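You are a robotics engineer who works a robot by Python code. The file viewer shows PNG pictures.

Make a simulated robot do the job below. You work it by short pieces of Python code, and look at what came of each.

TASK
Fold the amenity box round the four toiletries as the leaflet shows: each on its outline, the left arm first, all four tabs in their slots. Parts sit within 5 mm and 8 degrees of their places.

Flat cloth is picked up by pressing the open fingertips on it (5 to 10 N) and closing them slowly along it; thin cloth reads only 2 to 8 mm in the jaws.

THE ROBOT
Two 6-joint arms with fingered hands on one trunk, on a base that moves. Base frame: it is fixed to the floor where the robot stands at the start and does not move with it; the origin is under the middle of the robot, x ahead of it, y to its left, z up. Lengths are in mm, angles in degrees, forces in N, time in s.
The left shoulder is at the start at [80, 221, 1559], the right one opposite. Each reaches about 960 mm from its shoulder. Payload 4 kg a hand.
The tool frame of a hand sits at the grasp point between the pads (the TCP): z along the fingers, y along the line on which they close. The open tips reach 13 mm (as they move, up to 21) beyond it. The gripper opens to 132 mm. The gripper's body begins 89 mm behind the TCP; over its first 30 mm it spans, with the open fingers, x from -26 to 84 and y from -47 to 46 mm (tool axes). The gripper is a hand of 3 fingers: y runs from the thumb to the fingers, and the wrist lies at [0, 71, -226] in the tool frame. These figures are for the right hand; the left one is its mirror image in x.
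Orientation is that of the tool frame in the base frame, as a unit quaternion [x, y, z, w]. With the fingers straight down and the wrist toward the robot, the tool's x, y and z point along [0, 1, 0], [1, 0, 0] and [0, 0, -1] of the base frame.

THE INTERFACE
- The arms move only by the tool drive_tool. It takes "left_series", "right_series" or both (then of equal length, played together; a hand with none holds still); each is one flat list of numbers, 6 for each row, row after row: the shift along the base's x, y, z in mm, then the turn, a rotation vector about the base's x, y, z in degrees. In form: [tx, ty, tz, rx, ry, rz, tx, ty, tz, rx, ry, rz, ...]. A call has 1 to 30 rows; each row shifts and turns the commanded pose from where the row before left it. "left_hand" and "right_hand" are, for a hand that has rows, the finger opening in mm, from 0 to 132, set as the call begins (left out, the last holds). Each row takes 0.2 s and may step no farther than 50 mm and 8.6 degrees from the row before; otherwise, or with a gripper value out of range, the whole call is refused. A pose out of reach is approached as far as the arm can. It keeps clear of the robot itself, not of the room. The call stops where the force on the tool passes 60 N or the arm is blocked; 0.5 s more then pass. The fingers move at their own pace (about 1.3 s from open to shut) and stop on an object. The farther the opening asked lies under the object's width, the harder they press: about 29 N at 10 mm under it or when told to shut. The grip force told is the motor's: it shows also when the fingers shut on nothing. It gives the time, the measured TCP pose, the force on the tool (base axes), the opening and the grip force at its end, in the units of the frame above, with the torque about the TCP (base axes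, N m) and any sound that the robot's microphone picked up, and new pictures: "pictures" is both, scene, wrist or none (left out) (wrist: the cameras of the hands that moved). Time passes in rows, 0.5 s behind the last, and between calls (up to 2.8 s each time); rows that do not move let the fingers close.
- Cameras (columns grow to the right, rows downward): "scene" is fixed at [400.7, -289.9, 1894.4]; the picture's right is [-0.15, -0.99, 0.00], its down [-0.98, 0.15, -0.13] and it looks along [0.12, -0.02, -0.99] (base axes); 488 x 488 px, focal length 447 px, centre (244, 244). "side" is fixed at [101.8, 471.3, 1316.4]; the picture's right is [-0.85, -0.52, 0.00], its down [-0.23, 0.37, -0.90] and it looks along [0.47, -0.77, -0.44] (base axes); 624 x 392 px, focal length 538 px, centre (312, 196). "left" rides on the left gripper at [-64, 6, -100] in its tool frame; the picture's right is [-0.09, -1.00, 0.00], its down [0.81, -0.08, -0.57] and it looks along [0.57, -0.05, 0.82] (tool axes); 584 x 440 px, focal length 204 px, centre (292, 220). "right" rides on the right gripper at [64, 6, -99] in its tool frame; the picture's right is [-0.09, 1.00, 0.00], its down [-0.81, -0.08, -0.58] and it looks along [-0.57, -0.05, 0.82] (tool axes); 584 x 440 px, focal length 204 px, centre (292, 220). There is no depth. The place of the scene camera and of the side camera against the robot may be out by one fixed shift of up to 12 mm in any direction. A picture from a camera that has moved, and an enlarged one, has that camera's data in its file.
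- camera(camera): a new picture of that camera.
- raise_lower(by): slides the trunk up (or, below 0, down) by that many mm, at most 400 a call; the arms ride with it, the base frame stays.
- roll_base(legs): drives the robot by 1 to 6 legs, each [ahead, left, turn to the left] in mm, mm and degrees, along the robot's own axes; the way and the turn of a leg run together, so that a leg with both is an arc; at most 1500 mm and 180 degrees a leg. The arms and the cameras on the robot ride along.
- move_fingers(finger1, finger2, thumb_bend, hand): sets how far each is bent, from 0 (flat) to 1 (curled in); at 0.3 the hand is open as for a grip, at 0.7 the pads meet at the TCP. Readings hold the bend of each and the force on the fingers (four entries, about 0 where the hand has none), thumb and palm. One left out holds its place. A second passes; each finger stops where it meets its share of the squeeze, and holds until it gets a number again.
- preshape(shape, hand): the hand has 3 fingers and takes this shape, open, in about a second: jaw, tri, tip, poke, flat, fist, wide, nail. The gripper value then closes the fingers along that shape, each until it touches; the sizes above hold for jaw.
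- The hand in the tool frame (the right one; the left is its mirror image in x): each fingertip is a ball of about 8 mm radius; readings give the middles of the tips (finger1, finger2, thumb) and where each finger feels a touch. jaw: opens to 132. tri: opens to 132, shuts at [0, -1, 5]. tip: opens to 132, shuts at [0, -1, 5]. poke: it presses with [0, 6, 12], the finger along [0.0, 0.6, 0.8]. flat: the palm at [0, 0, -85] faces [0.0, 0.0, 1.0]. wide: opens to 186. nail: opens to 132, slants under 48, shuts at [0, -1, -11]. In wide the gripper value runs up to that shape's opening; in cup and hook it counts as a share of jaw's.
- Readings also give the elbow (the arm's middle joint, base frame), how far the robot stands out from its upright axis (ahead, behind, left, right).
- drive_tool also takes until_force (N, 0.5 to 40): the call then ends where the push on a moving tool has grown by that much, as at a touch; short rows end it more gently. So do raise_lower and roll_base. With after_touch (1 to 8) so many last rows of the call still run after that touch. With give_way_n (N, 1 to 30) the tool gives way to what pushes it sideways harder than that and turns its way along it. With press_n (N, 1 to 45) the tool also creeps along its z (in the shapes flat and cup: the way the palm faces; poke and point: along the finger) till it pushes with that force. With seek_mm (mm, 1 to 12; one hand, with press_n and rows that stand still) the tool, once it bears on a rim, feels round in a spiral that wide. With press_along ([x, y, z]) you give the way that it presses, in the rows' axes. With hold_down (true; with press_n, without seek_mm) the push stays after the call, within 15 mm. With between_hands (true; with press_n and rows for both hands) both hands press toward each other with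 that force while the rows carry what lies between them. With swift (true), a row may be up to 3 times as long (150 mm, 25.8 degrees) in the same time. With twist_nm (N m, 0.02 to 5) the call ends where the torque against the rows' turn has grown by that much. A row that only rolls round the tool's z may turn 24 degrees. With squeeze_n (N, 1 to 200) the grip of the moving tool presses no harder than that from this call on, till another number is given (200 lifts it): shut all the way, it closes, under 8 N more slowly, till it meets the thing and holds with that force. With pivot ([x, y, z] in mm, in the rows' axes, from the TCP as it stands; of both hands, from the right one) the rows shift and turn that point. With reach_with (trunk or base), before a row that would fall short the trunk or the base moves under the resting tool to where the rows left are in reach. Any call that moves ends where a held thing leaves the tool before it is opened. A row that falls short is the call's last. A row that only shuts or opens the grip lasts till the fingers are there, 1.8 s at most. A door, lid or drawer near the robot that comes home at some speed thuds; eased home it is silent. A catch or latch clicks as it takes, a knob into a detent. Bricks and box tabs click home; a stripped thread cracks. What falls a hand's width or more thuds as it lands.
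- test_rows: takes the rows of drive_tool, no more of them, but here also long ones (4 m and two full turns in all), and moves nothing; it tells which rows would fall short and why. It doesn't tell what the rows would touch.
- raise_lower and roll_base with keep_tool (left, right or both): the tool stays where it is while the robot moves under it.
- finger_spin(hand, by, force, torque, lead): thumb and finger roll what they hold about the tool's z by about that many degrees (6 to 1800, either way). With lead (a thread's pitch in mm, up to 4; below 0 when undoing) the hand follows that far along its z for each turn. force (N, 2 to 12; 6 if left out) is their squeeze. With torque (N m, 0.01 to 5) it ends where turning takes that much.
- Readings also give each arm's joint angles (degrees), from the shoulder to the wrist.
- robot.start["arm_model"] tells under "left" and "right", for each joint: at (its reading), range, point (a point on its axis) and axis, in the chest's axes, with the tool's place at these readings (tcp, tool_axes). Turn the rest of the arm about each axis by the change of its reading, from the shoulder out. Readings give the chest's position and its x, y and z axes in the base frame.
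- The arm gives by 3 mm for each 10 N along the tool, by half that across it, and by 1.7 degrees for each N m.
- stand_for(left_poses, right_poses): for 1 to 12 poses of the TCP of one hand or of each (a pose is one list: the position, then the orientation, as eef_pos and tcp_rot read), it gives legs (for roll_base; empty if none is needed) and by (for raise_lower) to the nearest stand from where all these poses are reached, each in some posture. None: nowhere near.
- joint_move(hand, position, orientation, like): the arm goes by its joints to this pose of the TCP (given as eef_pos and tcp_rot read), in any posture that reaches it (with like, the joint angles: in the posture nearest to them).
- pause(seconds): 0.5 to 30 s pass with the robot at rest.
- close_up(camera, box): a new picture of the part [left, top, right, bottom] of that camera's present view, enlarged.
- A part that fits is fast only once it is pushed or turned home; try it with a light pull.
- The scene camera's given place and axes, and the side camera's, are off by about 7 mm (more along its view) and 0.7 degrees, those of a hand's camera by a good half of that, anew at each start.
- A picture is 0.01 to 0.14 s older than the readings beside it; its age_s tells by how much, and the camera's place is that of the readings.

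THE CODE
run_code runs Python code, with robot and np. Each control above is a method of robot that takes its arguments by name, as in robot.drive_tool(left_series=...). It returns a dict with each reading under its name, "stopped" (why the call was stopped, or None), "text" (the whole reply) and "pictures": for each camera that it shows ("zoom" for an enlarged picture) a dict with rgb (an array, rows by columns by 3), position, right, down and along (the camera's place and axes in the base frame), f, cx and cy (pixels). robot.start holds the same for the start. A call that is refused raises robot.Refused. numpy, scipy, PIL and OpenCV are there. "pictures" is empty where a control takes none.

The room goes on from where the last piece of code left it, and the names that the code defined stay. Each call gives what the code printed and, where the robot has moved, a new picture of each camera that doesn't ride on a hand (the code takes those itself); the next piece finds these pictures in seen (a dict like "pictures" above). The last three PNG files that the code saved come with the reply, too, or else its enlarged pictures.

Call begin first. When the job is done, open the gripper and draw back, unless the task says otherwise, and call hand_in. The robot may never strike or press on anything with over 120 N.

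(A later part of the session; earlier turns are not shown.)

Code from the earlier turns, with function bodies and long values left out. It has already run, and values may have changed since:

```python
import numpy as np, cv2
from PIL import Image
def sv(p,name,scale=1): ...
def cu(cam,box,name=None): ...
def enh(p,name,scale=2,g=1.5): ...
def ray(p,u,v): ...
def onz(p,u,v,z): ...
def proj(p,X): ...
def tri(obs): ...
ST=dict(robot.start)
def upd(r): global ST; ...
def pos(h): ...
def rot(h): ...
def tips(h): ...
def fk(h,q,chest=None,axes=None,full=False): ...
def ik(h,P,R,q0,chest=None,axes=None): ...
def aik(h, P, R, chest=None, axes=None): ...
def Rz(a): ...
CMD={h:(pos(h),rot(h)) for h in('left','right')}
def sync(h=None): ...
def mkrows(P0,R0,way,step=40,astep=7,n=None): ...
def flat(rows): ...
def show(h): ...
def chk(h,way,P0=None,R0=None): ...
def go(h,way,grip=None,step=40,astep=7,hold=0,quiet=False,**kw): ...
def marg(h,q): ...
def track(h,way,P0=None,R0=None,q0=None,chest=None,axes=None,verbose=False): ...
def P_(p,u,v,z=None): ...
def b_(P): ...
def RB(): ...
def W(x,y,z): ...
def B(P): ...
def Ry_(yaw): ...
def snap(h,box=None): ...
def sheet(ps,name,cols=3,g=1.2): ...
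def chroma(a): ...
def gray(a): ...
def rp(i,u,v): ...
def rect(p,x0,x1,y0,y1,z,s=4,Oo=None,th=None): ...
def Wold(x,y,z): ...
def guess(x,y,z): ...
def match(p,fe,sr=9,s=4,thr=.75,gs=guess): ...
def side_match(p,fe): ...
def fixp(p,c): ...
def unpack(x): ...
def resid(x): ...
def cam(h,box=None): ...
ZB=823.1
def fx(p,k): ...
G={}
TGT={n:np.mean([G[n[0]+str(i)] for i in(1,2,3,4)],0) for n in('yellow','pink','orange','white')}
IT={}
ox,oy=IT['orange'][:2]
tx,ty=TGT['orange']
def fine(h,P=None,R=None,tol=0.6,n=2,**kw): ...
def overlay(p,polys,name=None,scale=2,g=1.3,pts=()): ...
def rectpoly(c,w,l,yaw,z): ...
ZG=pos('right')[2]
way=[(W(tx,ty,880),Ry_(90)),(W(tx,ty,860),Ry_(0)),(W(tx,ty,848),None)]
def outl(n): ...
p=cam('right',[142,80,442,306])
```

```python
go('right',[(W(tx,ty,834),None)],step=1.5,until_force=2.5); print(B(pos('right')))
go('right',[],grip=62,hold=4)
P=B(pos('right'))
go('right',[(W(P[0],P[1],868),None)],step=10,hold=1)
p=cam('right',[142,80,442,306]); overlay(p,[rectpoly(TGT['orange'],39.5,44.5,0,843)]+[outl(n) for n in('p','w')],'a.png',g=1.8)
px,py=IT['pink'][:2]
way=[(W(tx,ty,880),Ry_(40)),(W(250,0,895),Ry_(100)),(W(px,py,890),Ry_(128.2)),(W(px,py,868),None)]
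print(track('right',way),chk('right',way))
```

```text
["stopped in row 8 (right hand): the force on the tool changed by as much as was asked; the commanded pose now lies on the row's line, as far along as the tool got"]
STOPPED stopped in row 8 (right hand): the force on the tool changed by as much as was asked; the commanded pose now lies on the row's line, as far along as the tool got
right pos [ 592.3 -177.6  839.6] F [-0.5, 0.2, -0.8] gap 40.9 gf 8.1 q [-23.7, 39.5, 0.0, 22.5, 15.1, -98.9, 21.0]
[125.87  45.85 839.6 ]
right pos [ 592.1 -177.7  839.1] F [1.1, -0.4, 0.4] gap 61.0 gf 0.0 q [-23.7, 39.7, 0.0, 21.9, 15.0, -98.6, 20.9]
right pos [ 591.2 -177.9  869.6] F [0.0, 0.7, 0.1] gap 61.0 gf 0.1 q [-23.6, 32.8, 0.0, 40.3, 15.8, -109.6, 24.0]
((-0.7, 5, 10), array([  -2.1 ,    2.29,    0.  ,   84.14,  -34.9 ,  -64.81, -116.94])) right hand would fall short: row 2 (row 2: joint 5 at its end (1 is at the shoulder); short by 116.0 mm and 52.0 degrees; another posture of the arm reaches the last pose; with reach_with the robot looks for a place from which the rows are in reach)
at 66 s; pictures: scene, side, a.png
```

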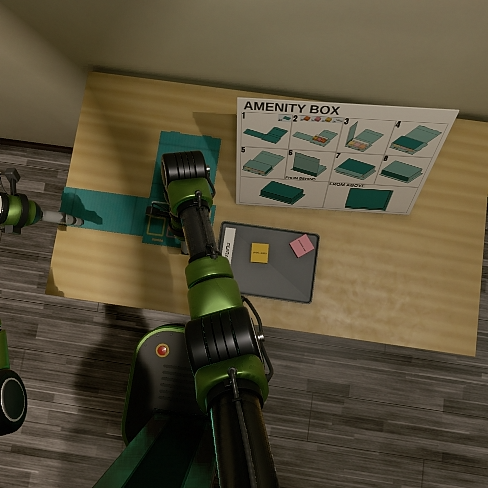

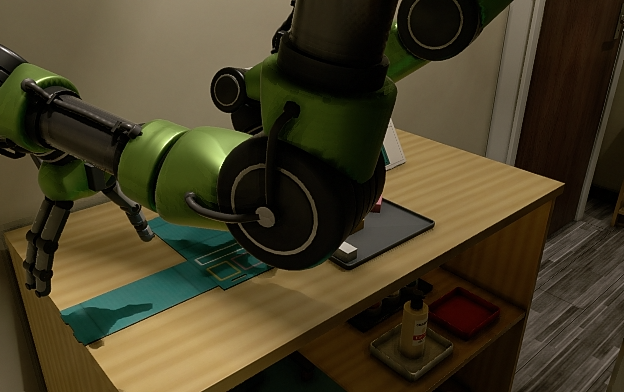

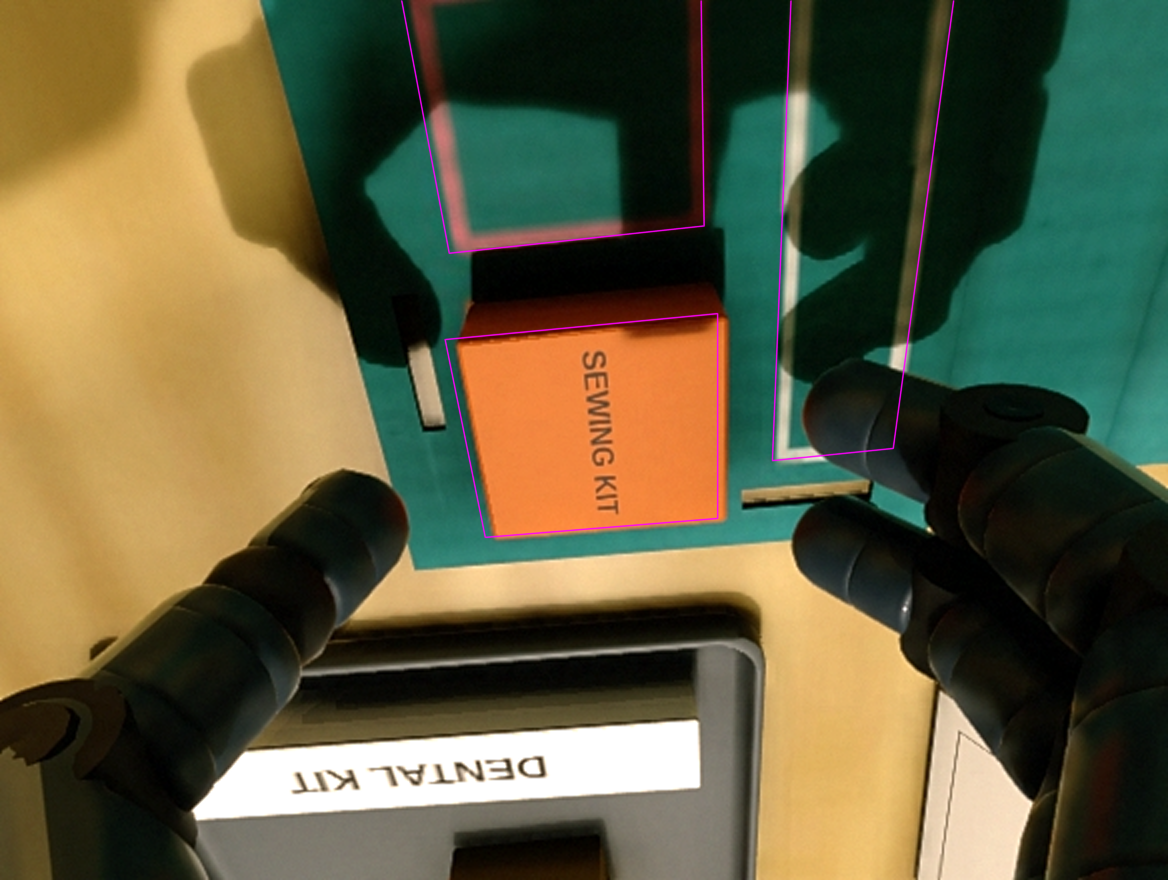

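```python
way=[(W(tx,ty,872),Ry_(50)),(W(tx,ty,880),Ry_(95)),(W(250,20,895),Ry_(115)),(W(px,py,890),Ry_(128.2)),(W(px,py,866),None)]
c=chk('right',way); print(track('right',way),c)
if 'every' in c:
    go('right',way,grip=56,hold=3); fine('right',tol=.9); print(B(pos('right')))
    p=cam('right',[142,80,442,306]); overlay(p,[rectpoly((px,py),39.5,44.5,128.2,844)],'a.png',g=1.8,pts=list(tips('right'))+list(tips('right')-[0,0,24]))
```

```text
((3.8, 5, 5), array([  -2.1 ,    2.35,    0.  ,   83.74,  -34.99,  -64.53, -116.72])) every row is in reach
right pos [ 514.7 -421.   864.6] F [-0.1, 0.2, 0.9] gap 56.5 gf 0.0 q [-3.3, 1.9, 0.0, 84.1, -35.9, -65.2, -115.2]
[384.49  43.41 867.  ]
at 73 s; pictures: scene, side, a.png
```

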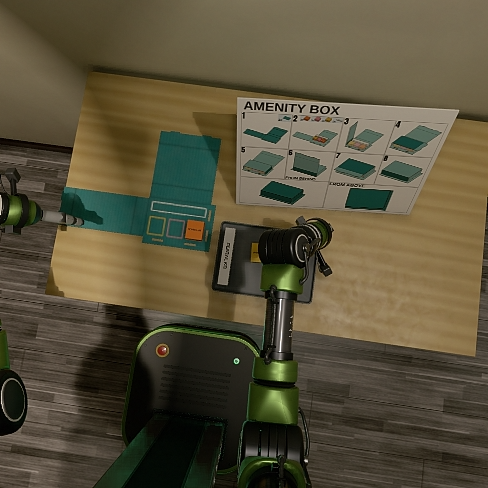

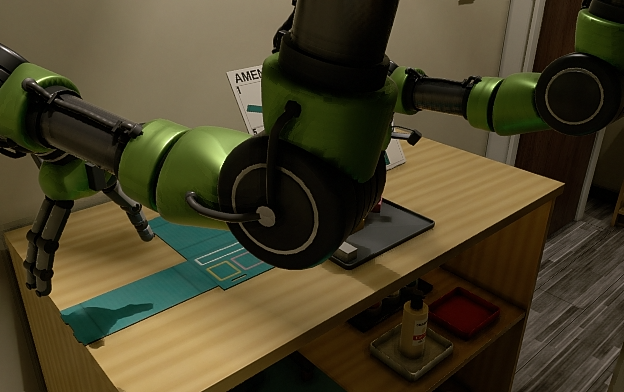

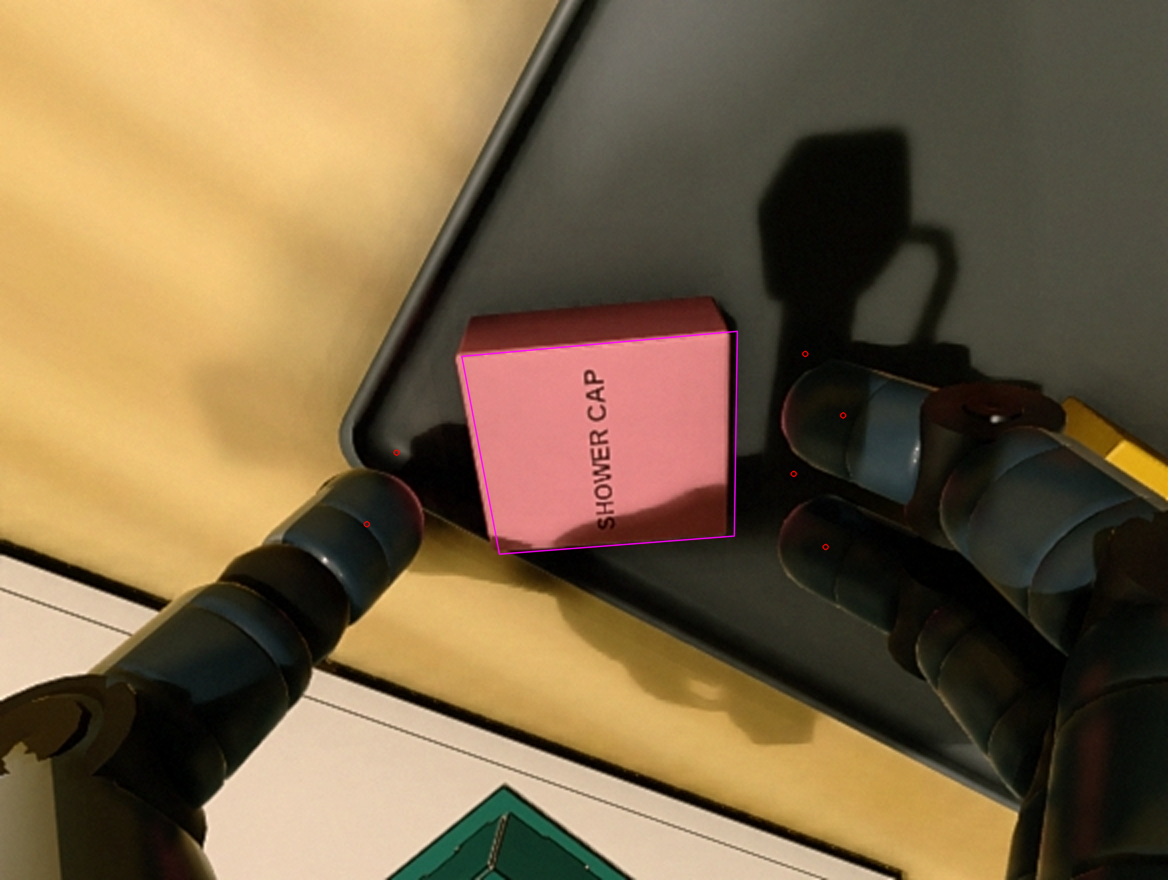

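```python
go('right',[(W(px-1.2,py-0.7,858),None)],grip=51,hold=3,step=5); print(B(pos('right')))
r=go('right',[(W(px-1.2,py-0.7,841.5),None)],step=3,until_force=3,hold=1); print(B(pos('right')))
r=go('right',[],grip=25,hold=5,squeeze_n=8)
print(ST['right_fingertips'],ST['right_finger forces'])
ZG=pos('right')[2]; P=B(pos('right')); print(P)
go('right',[(W(P[0]-4,P[1]-3,880),None)],step=10,hold=1)
p=cam('right',[142,80,442,306]); overlay(p,[rectpoly(B(pos('right')),39.5,44.5,128.2,844+pos('right')[2]-ZG)],'a.png',pts=tips('right'))
tx,ty=TGT['pink']
way=[(W(250,30,885),Ry_(135)),(W(tx,ty,880),Ry_(180)),(W(tx,ty,868),None)]
print(track('right',way),chk('right',way))
```

```text
right pos [ 514.5 -423.   858.8] F [0.1, 0.3, -0.2] gap 51.1 gf 0.0 q [-2.8, 2.0, 0.0, 83.2, -35.8, -64.1, -115.6]
[383.28  42.21 858.8 ]
right pos [ 515.7 -422.8  843.4] F [-0.2, 1.0, -0.6] gap 51.1 gf 0.1 q [-2.9, 2.8, 0.0, 79.4, -36.7, -61.8, -113.6]
[382.75  43.3  843.4 ]
right pos [ 515.8 -422.8  843.4] F [0.5, -0.3, 0.3] gap 41.8 gf 7.8 q [-2.9, 2.8, 0.0, 79.4, -36.7, -61.8, -113.6]
[[11.9, 29.5, 5.1], [-11.7, 27.7, 4.1], [0.0, -28.6, 3.3]] [3.9, 4.0, 0.1, 0.1, 7.8, 0.0]
[382.72  43.4  843.4 ]
right pos [ 514.4 -420.1  881.6] F [0.3, -0.3, 0.0] gap 41.8 gf 7.8 q [-3.3, 1.4, 0.0, 87.5, -35.0, -67.4, -117.6]
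((37.8, 6, 15), array([ -35.94,   12.67,    0.  ,   70.91,  -28.14,  -52.9 , -132.97])) every row is in reach
at 79 s; pictures: scene, side, a.png
```

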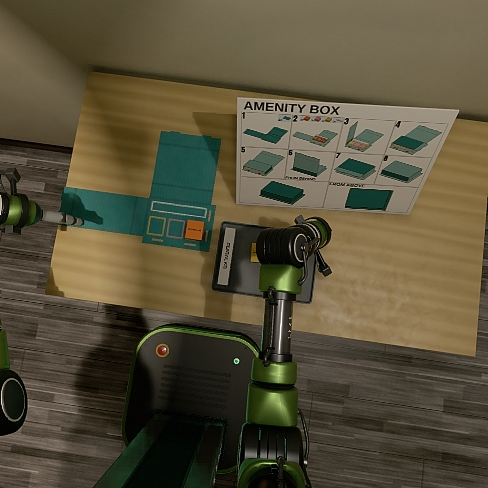

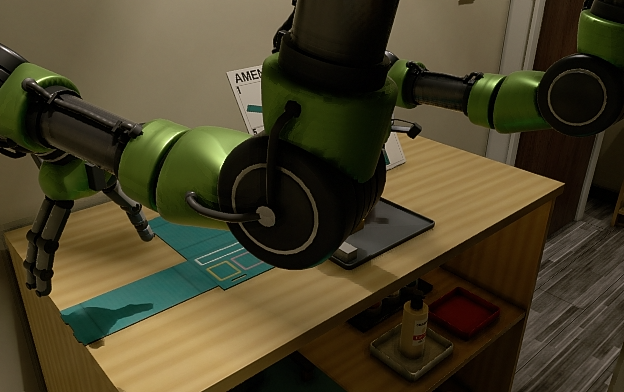

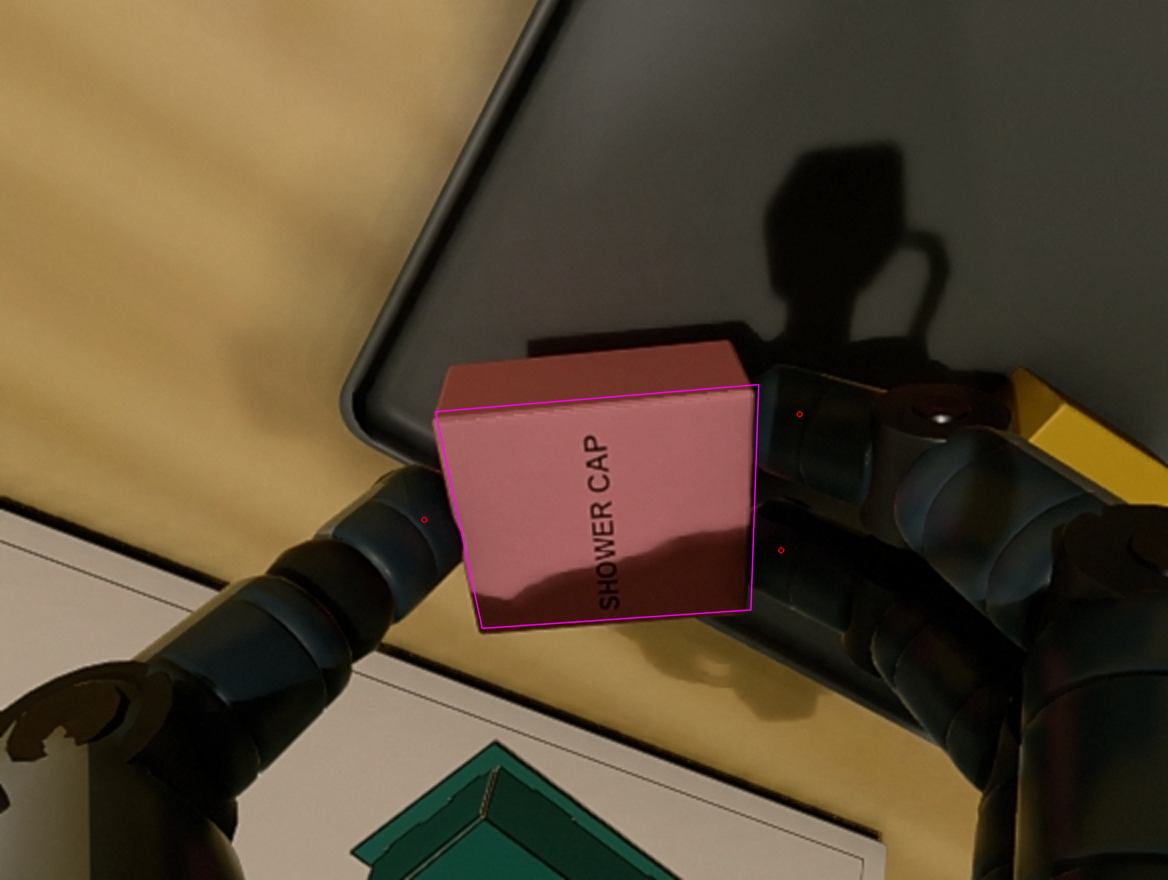

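```python
go('right',way,step=25,hold=2); fine('right',tol=1)
go('right',[(W(tx,ty,ZG+3),None)],step=6,hold=3); fine('right',tol=0.8); print(B(pos('right')))
p=cam('right',[142,80,442,306]); overlay(p,[rectpoly(B(pos('right')),39.5,44.5,0,844+pos('right')[2]-ZG),rectpoly(TGT['orange'],39.5,44.5,0,843)]+[outl(n) for n in('y','w')],'a.png',g=1.8)
```

```text
right pos [ 605.2 -129.8  871.1] F [0.2, 0.8, 0.1] gap 40.8 gf 8.5 q [-36.6, 12.2, 0.0, 72.2, -28.3, -54.0, -132.9]
right pos [ 604.3 -131.6  845.9] F [-0.5, 0.5, 0.2] gap 40.8 gf 8.5 q [-36.3, 13.3, 0.0, 66.6, -29.9, -50.0, -130.4]
[ 76.09  45.04 845.5 ]
at 87 s; pictures: scene, side, a.png
```

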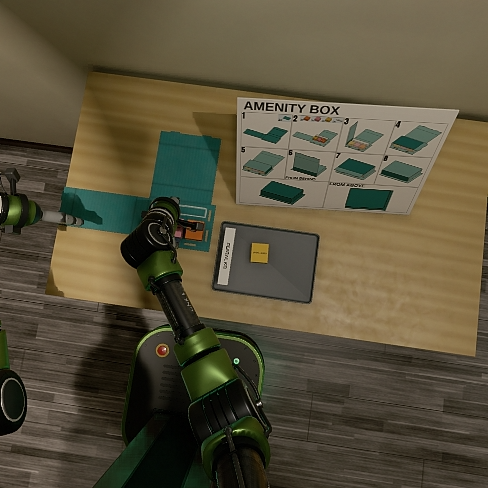

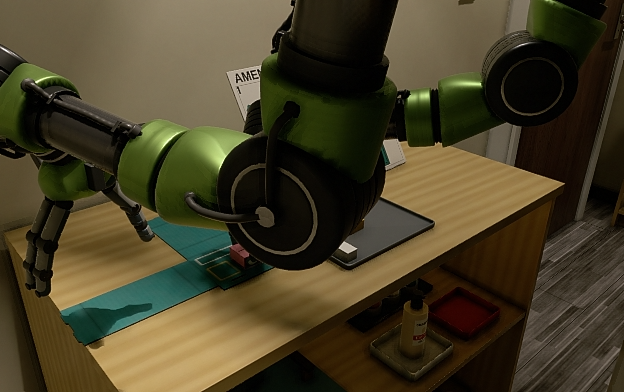

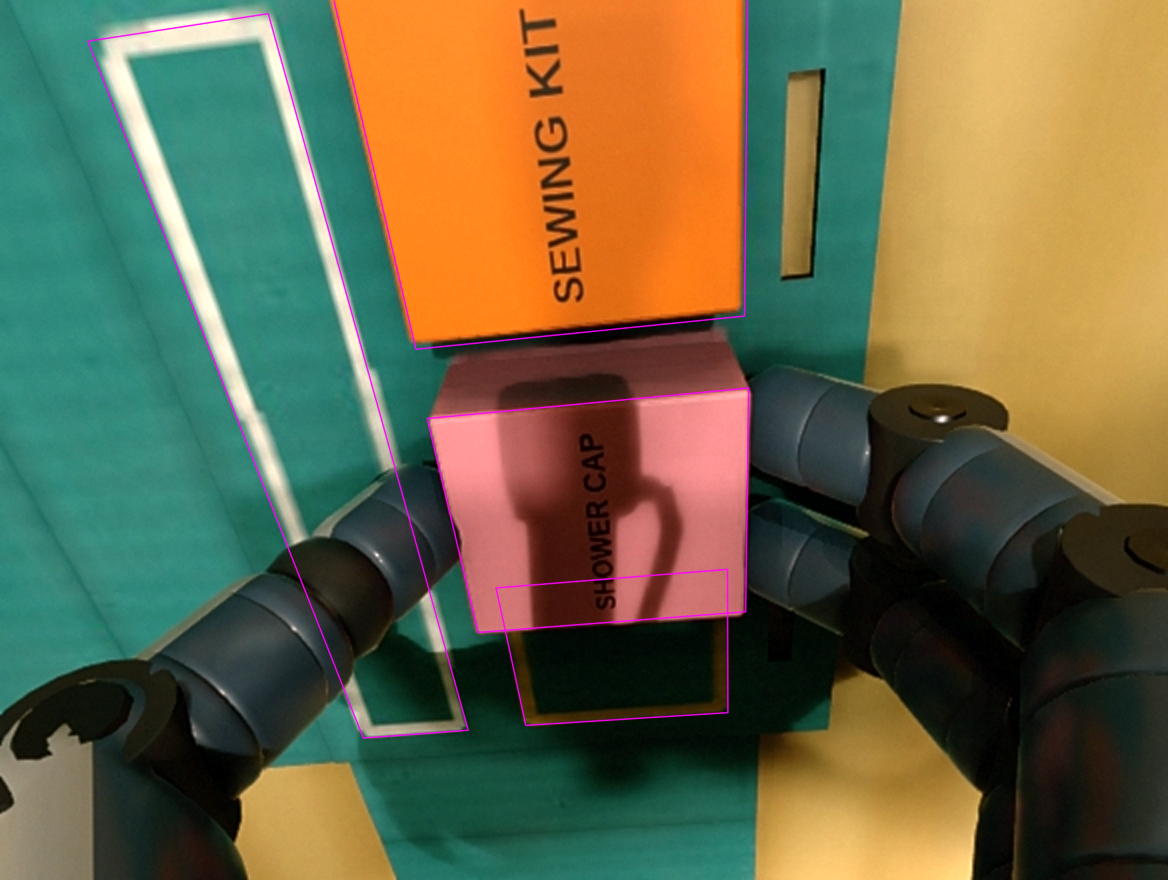

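```python
go('right',[(W(tx,ty,836),None)],step=1.2,until_force=2.5); print(B(pos('right')))
go('right',[],grip=62,hold=4)
P=B(pos('right'))
go('right',[(W(P[0],P[1],880),None)],step=10,hold=1)
r=upd(robot.raise_lower(by=48)); sync(); print(ST['chest position'])
yx,yy=IT['yellow'][:2]
way=[(W(200,20,890),Ry_(120)),(W(yx,yy,875),Ry_(60)),(W(yx,yy,868),Ry_(3.6))]
c=chk('right',way); print(track('right',way),c)
if 'every' in c:
    go('right',way,grip=60,hold=3); fine('right',tol=.9); print(B(pos('right')))
    p=cam('right',[142,80,442,306]); overlay(p,[rectpoly((yx,yy),39.5,44.5,3.6,844)],'a.png',g=1.8)
```

```text
["stopped in row 7 (right hand): the force on the tool changed by as much as was asked; the commanded pose now lies on the row's line, as far along as the tool got"]
STOPPED stopped in row 7 (right hand): the force on the tool changed by as much as was asked; the commanded pose now lies on the row's line, as far along as the tool got
right pos [ 607.2 -129.8  842.2] F [-0.1, 0.0, 0.4] gap 40.8 gf 8.2 q [-36.7, 13.5, 0.0, 65.5, -31.1, -49.4, -128.6]
[ 75.81  46.32 842.2 ]
right pos [ 607.  -129.8  842.2] F [0.5, 0.6, 0.0] gap 61.1 gf 0.0 q [-36.7, 13.5, 0.0, 65.5, -31.1, -49.4, -128.6]
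right pos [ 604.  -131.5  879.1] F [0.2, -0.7, -0.5] gap 61.1 gf 0.0 q [-36.7, 11.7, 0.0, 74.3, -28.4, -55.5, -133.0]
[101.6, -28.3, 1572.4]
((2.5, 5, 33), array([  -7.28,   19.97,    0.  ,   52.33,    2.7 , -112.22,    3.78])) every row is in reach
right pos [ 512.6 -321.8  867. ] F [-0.7, 0.4, 0.1] gap 59.6 gf 0.0 q [-7.9, 19.1, 0.0, 54.0, 2.9, -112.7, 4.5]
[285.81  12.51 869.2 ]
at 100 s; pictures: scene, side, a.png
```

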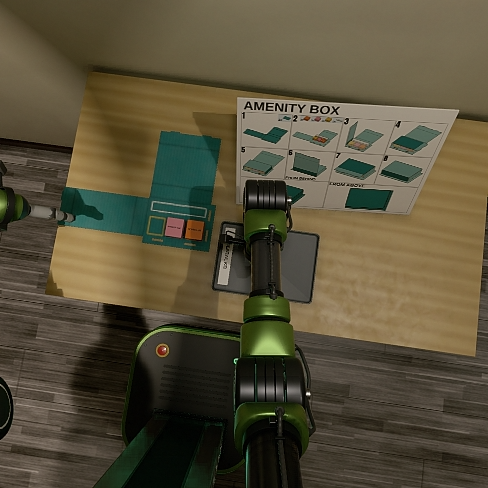

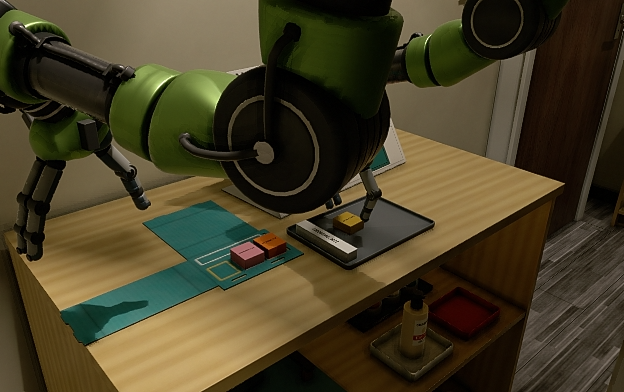

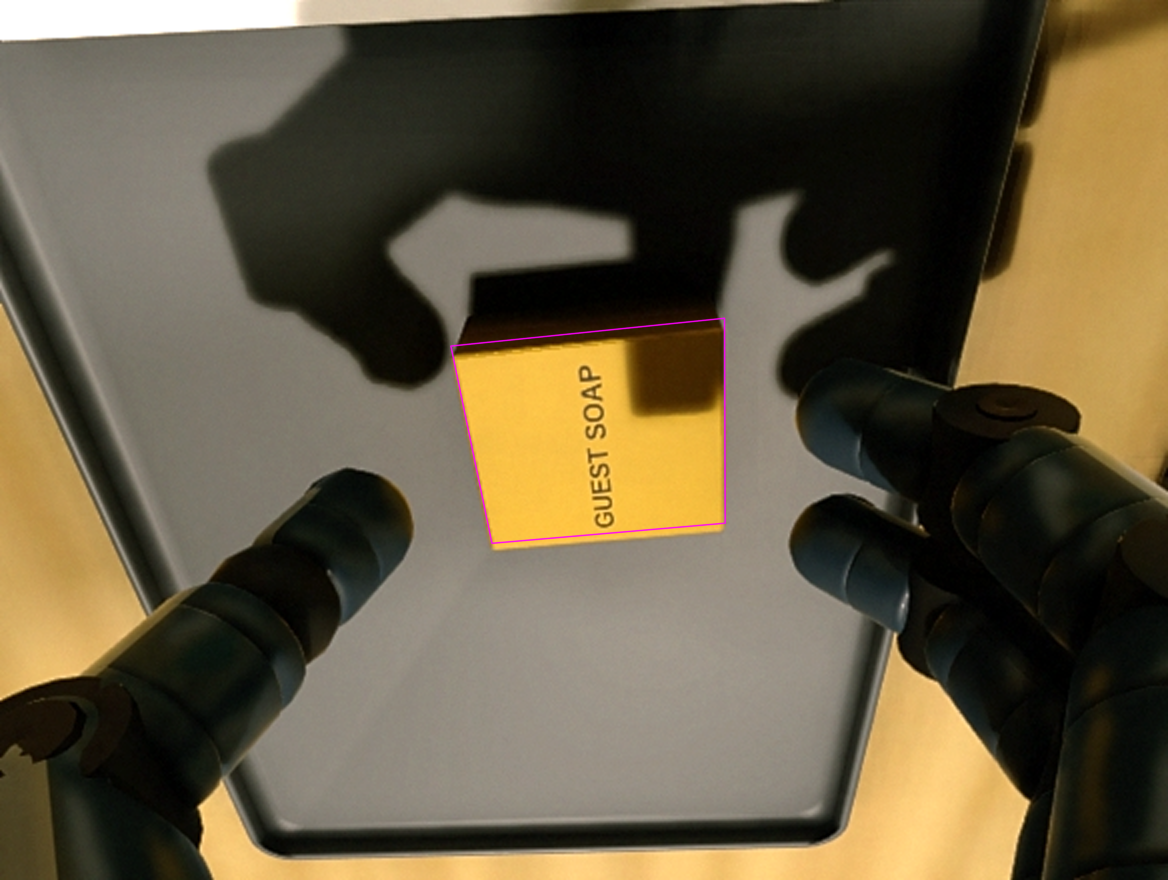

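```python
go('right',[(W(yx+1.2,yy,842),None)],step=8,hold=3); fine('right',tol=0.9); print(B(pos('right')))
r=go('right',[],grip=25,hold=5,squeeze_n=8)
ZG=pos('right')[2]; P=B(pos('right')); print(P)
tx,ty=TGT['yellow']
way=[(W(P[0],P[1],866),None),(W(P[0],P[1],880),Ry_(70)),(W(200,20,888),Ry_(125)),(W(tx,ty,880),Ry_(180)),(W(tx,ty,870),None)]
c=chk('right',way); print(track('right',way),c)
if 'every' in c and ST['right_finger_gap']>35:
    go('right',way[:1],step=8)
    go('right',way[1:],step=25,hold=2); fine('right',tol=1)
    go('right',[(W(tx,ty,ZG+3),None)],step=6,hold=3); fine('right',tol=0.8); print(B(pos('right')))
    p=cam('right',[142,80,442,306]); overlay(p,[rectpoly(B(pos('right')),39.5,44.5,0,844+pos('right')[2]-ZG),rectpoly(TGT['pink'],39.5,44.5,0,843)]+[outl(n) for n in('w')],'a.png',g=1.8)
```

```text
right pos [ 511.3 -322.9  841.1] F [0.3, -1.0, -0.1] gap 59.6 gf 0.0 q [-7.7, 22.6, 0.0, 43.1, 2.9, -105.5, 4.3]
[287.43  11.64 841.9 ]
right pos [ 513.1 -322.2  842.1] F [0.7, 0.3, -0.4] gap 41.3 gf 7.8 q [-7.8, 22.5, 0.0, 43.7, 2.6, -106.0, 3.9]
[287.18  11.77 842.1 ]
((3.4, 5, 3), array([ -40.62,   21.31,    0.  ,   50.12,  -36.2 ,  -44.99, -119.23])) every row is in reach
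right pos [ 512.9 -321.1  867.5] F [-0.1, -0.7, 0.3] gap 41.3 gf 7.8 q [-7.9, 19.5, 0.0, 52.8, 2.8, -112.2, 4.3]
right pos [621.4 -82.3 870.9] F [0.7, -0.2, 0.2] gap 41.1 gf 8.0 q [-41.2, 21.2, 0.0, 50.9, -35.8, -46.0, -119.4]
right pos [619.8 -85.7 846. ] F [0.8, -0.2, 0.3] gap 41.1 gf 8.0 q [-40.9, 23.5, 0.0, 42.4, -40.2, -40.7, -113.8]
[ 27.86  45.65 844.5 ]
at 115 s; pictures: scene, side, a.png
```

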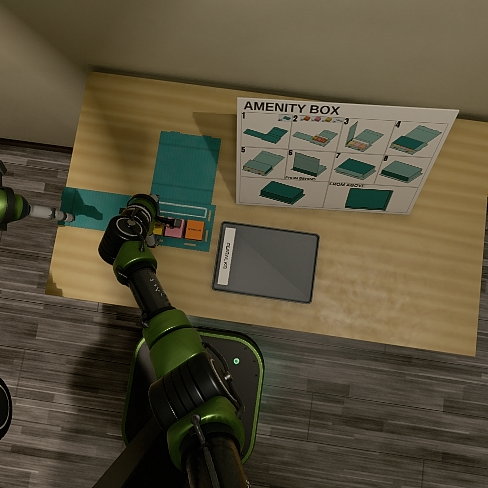

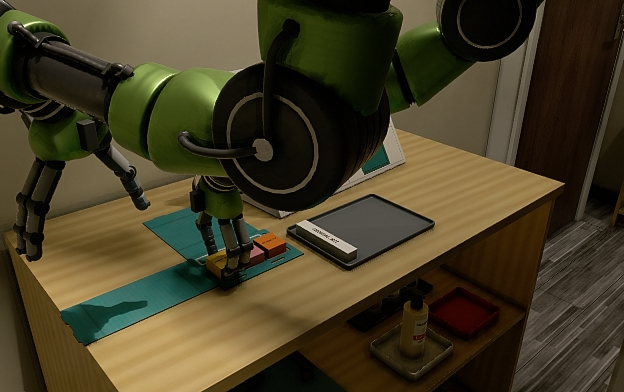

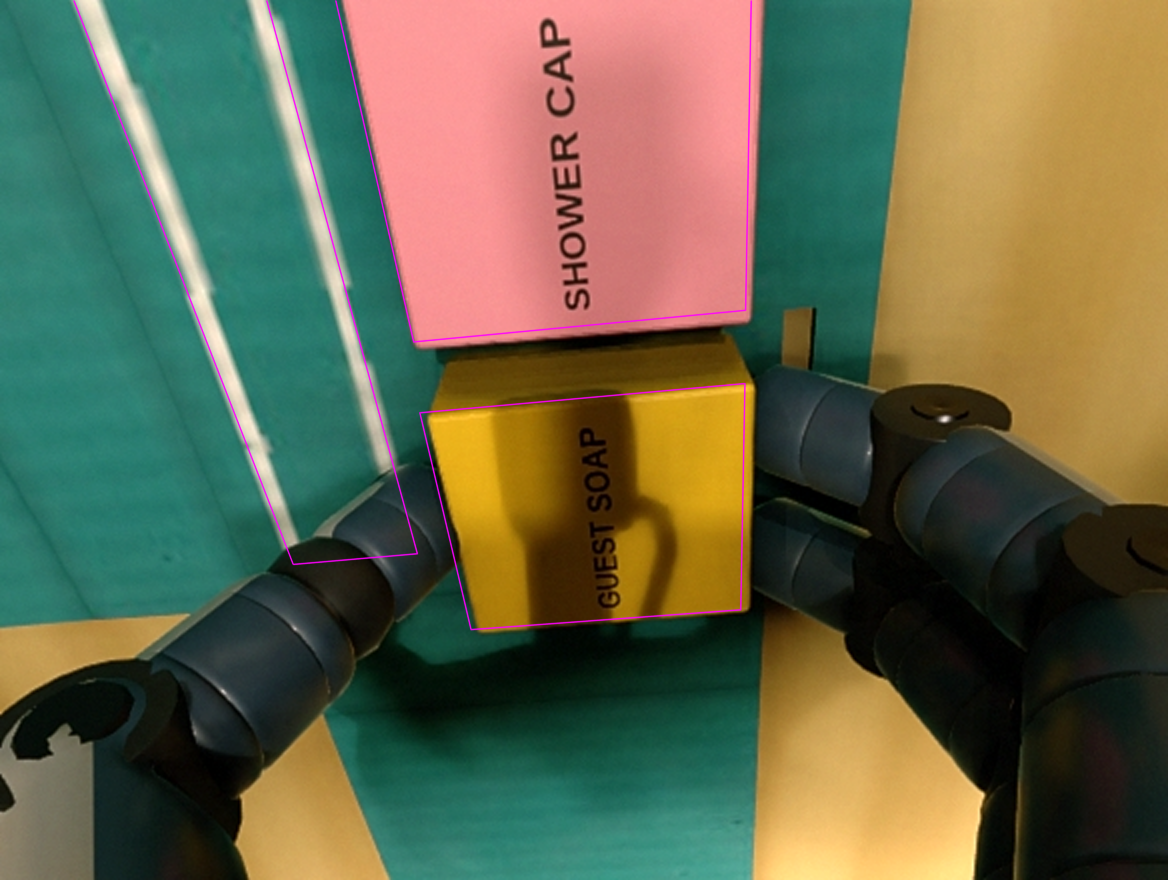

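```python
go('right',[(W(tx,ty,836),None)],step=1.2,until_force=2.5); print(B(pos('right')))
go('right',[],grip=62,hold=4)
P=B(pos('right'))
go('right',[(W(P[0],P[1],880),None)],step=10,hold=1)
wx,wy=IT['white'][:2]
way=[(W(150,20,890),Ry_(130)),(W(wx+3,wy,885),Ry_(90)),(W(wx+3,wy,864),None)]
c=chk('right',way); print(track('right',way),c)
if 'every' in c:
    go('right',way,grip=34,hold=3); fine('right',tol=.9); print(B(pos('right')))
    p=cam('right'); overlay(p,[rectpoly((wx,wy),23.7,135.5,0,844)],'a.png',g=1.5,pts=list(tips('right')-[0,0,20]))
```

```text
["stopped in row 6 (right hand): the force on the tool changed by as much as was asked; the commanded pose now lies on the row's line, as far along as the tool got"]
STOPPED stopped in row 6 (right hand): the force on the tool changed by as much as was asked; the commanded pose now lies on the row's line, as far along as the tool got
right pos [622.2 -84.  841.2] F [-0.1, 0.3, 0.6] gap 41.2 gf 8.2 q [-41.1, 24.8, 0.0, 39.5, -41.5, -39.6, -112.0]
[ 27.63  47.46 841.2 ]
right pos [619.4 -84.2 840.9] F [0.4, -0.2, 0.3] gap 61.9 gf 0.1 q [-41.1, 24.6, 0.0, 39.9, -41.5, -39.7, -112.0]
right pos [616.5 -84.2 880. ] F [0.1, -0.3, -0.1] gap 61.9 gf 0.0 q [-41.3, 19.3, 0.0, 55.4, -35.0, -47.8, -121.0]
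((16.8, 5, 18), array([-27.32,  12.09,   0.  ,  62.75, -34.82, -94.8 , -59.35])) every row is in reach
right pos [ 514.8 -244.6  864.4] F [0.3, 0.9, -0.4] gap 33.6 gf 0.0 q [-28.1, 11.5, 0.0, 63.7, -34.6, -95.5, -58.9]
[213.19  -5.42 864.2 ]
at 124 s; pictures: scene, side, a.png
```

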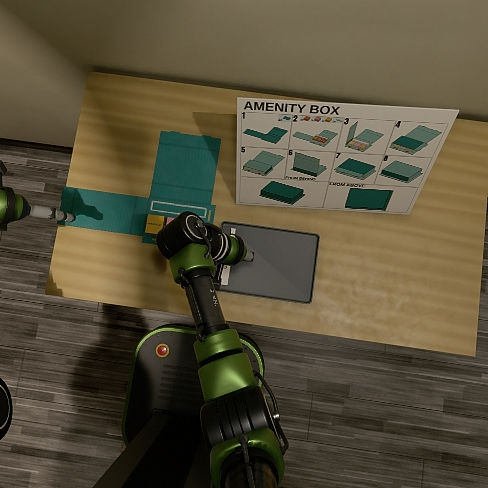

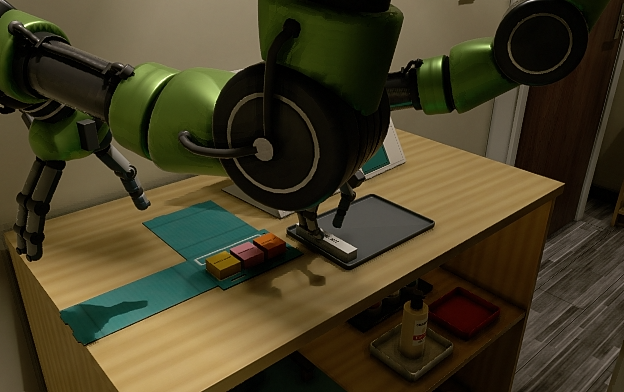

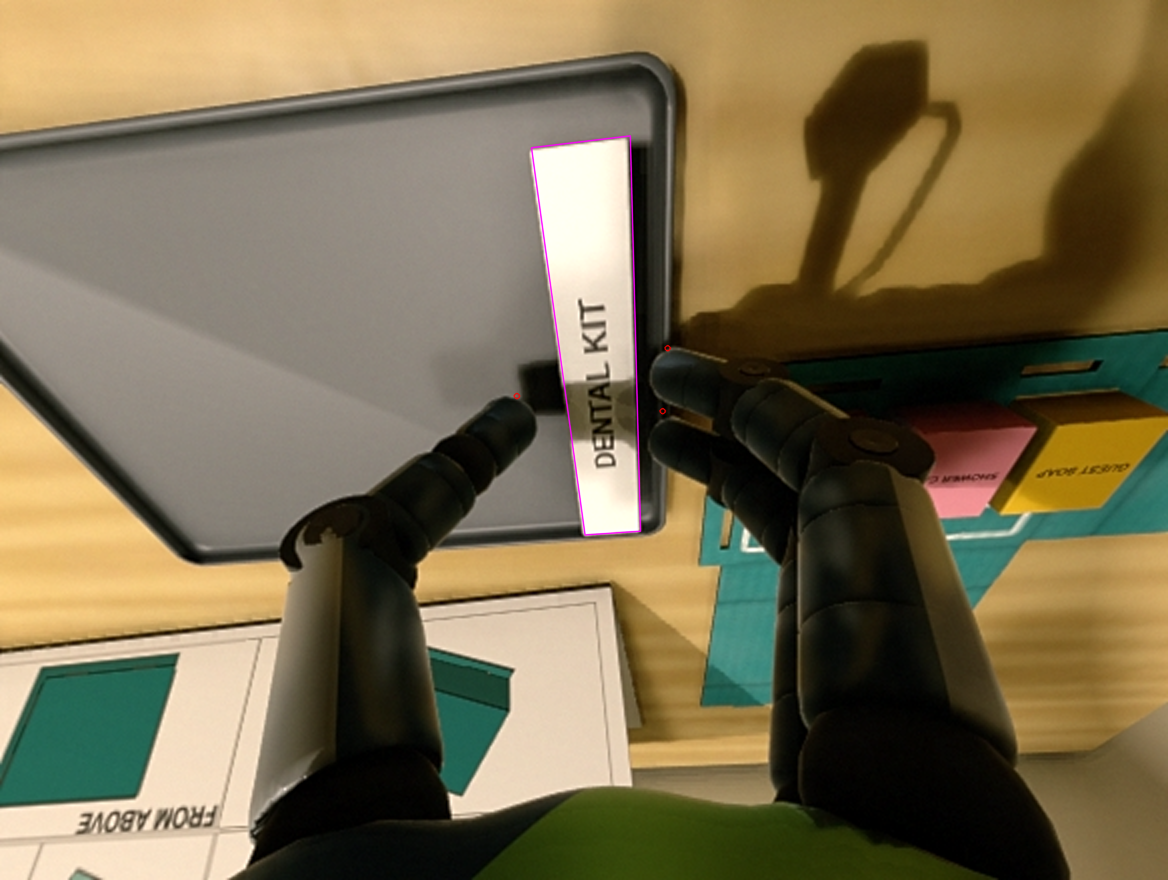

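```python
r=go('right',[(W(wx+3,wy,842),None)],step=2,until_force=2.5,hold=1); print(B(pos('right')),[B(t) for t in tips('right')],ST['right_finger forces'])
p=cam('right',[142,80,442,306]); overlay(p,[rectpoly((wx,wy),23.7,135.5,0,844)],'a.png',g=1.5,pts=tips('right'))
```

```text
["stopped in row 12 (right hand): the force on the tool changed by as much as was asked; the commanded pose now lies on the row's line, as far along as the tool got"]
STOPPED stopped in row 12 (right hand): the force on the tool changed by as much as was asked; the commanded pose now lies on the row's line, as far along as the tool got
right pos [ 519.1 -247.4  844.6] F [-0.7, -0.2, 0.0] gap 33.5 gf 0.0 q [-27.6, 13.5, 0.0, 57.5, -34.5, -91.8, -56.9]
[213.83  -4.08 844.6 ] [array([188.92, -16.69, 839.37]), array([189.13,   7.81, 839.21]), array([239.53,  -4.  , 840.46])] [0.1, 0.1, 0.1, 0.1, 0.1, 0.1]
at 127 s; pictures: scene, side, a.png
```

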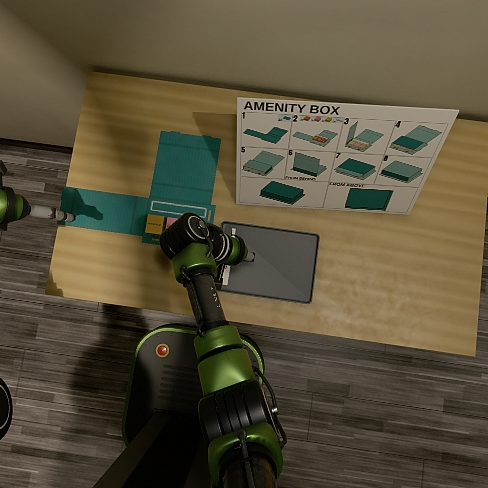

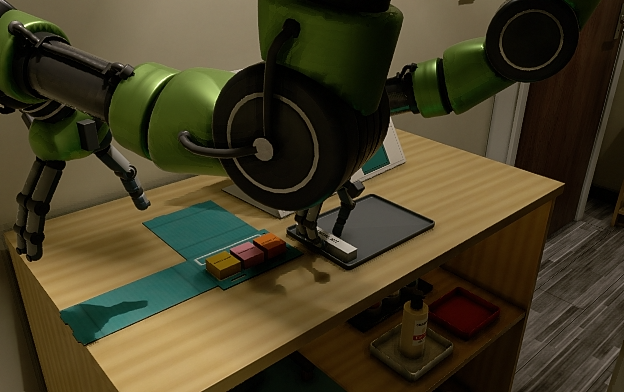

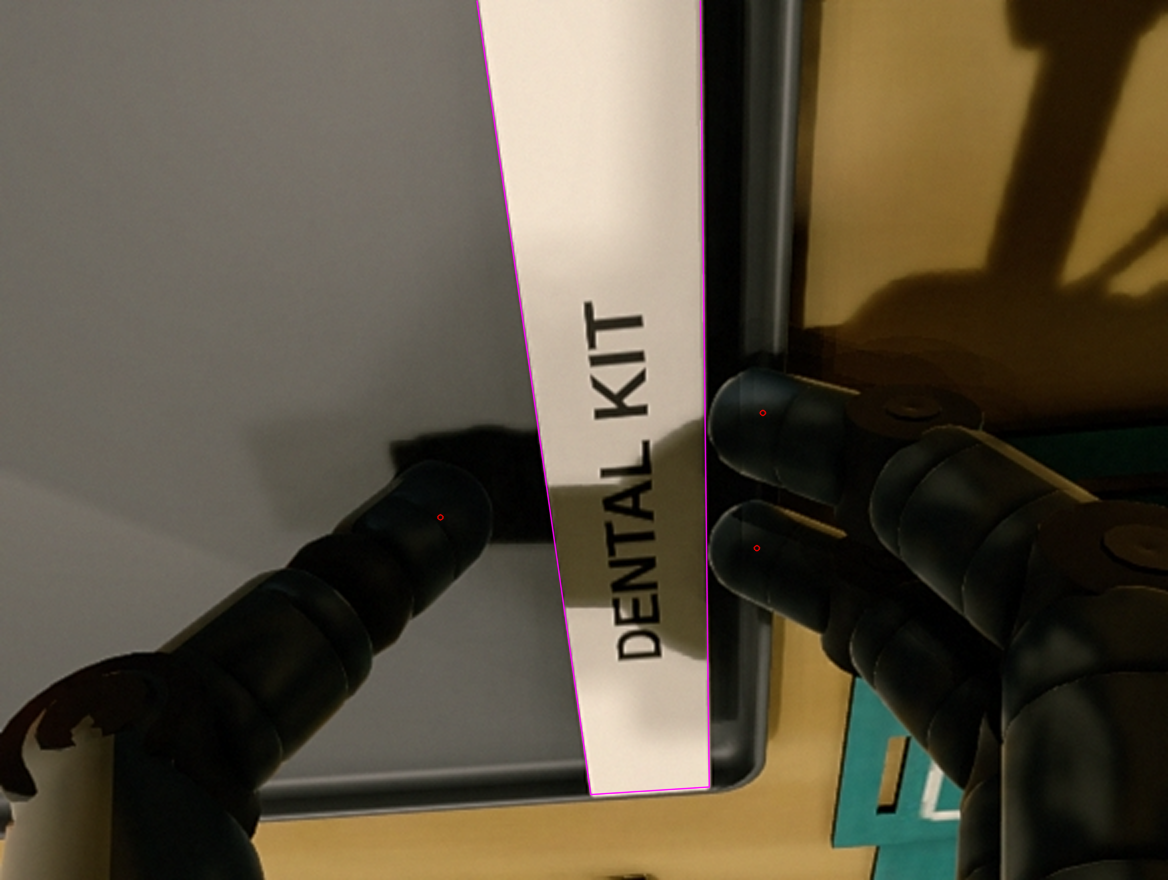

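```python
go('right',[(W(wx+12,wy,845),Ry_(90))],step=2,hold=1)
go('right',[(W(wx+12,wy,842),None)],step=1,hold=2,until_force=2.5); print(B(pos('right')))
r=go('right',[],grip=5,hold=5,squeeze_n=8)
ZG=pos('right')[2]; P=B(pos('right')); print(P,ST['right_fingertips'])
go('right',[(W(P[0],P[1],880),None)],step=8,hold=1)
p=cam('right'); overlay(p,[rectpoly(B(pos('right')),23.7,135.5,0,844+pos('right')[2]-ZG)],'a.png',g=1.5)
```

```text
right pos [ 515.8 -253.4  845.6] F [0.2, 0.7, -0.1] gap 34.2 gf 0.0 q [-27.0, 12.6, 0.0, 58.8, -34.8, -91.8, -57.6]
right pos [ 516.5 -253.6  842.5] F [-0.9, 0.9, 0.0] gap 34.2 gf 0.1 q [-26.9, 12.9, 0.0, 57.9, -34.8, -91.2, -57.3]
[220.52  -4.78 842.5 ]
right pos [ 516.4 -253.9  842.2] F [0.6, 0.0, 0.3] gap 19.3 gf 8.3 q [-26.9, 12.8, 0.0, 57.9, -34.8, -91.1, -57.3]
[220.84  -4.79 842.2 ] [[11.9, 18.7, 5.1], [-11.8, 19.1, 4.9], [0.2, -17.3, 4.0]]
right pos [ 516.7 -254.6  880.2] F [-0.5, -0.1, -0.7] gap 19.3 gf 8.1 q [-26.8, 10.4, 0.0, 68.1, -35.2, -97.4, -61.8]
at 133 s; pictures: scene, side, a.png
```

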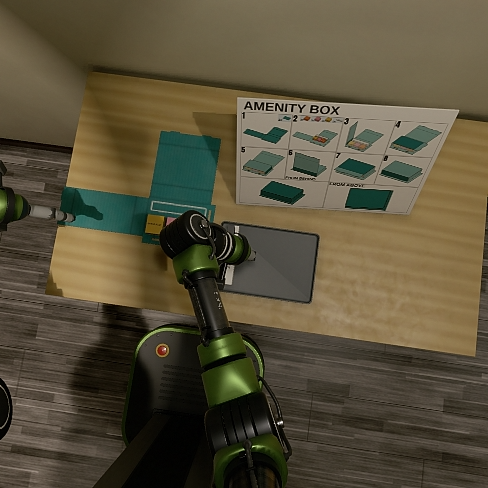

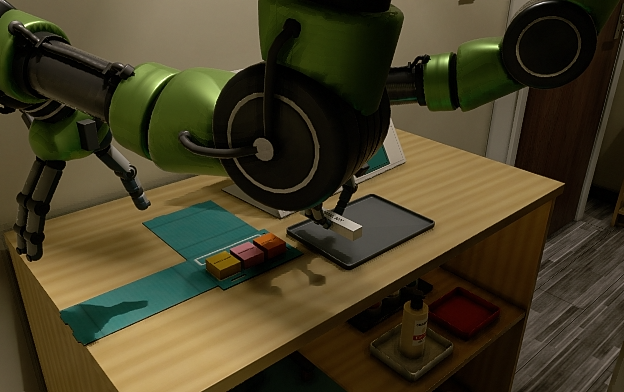

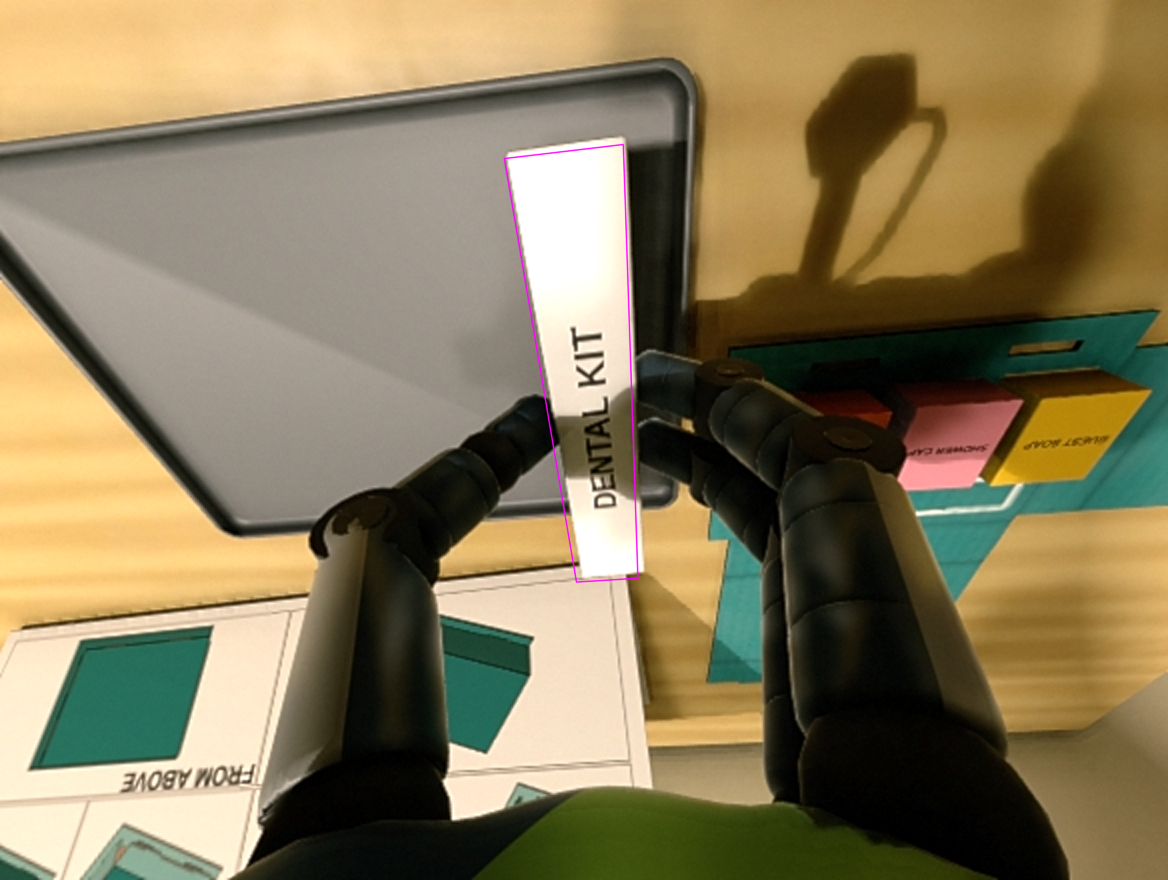

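```python
tx,ty=TGT['white']; tx-=1.2
way=[(W(150,40,885),Ry_(130)),(W(tx,110,882),Ry_(180)),(W(tx,110,865),None)]
c=chk('right',way); print(track('right',way),c)
if 'every' in c:
    go('right',way,step=25,hold=2); fine('right',tol=1)
    go('right',[(W(tx,110,ZG+5),None)],step=4,hold=3); fine('right',tol=0.8); print(B(pos('right')))
    p=cam('right'); overlay(p,[rectpoly(B(pos('right'))+[1.2,0,0],135.5,23.7,0,844+pos('right')[2]-ZG),rectpoly(TGT['pink'],39.5,44.5,0,843),outl('w')],'a.png',g=1.5)
```

```text
((20.1, 5, 0), array([ -31.73,   28.05,    0.  ,   38.52,  -34.74,  -36.22, -125.32])) every row is in reach
right pos [ 669.9 -147.4  863.7] F [0.4, -0.4, -0.6] gap 18.8 gf 7.6 q [-32.3, 28.2, 0.0, 38.3, -35.3, -36.6, -124.4]
right pos [ 667.  -147.7  846.6] F [-0.1, 0.2, -0.2] gap 19.7 gf 7.9 q [-32.4, 31.1, 0.0, 30.0, -40.1, -32.5, -118.5]
[ 74.52 110.16 848.4 ]
at 141 s; pictures: scene, side, a.png
```

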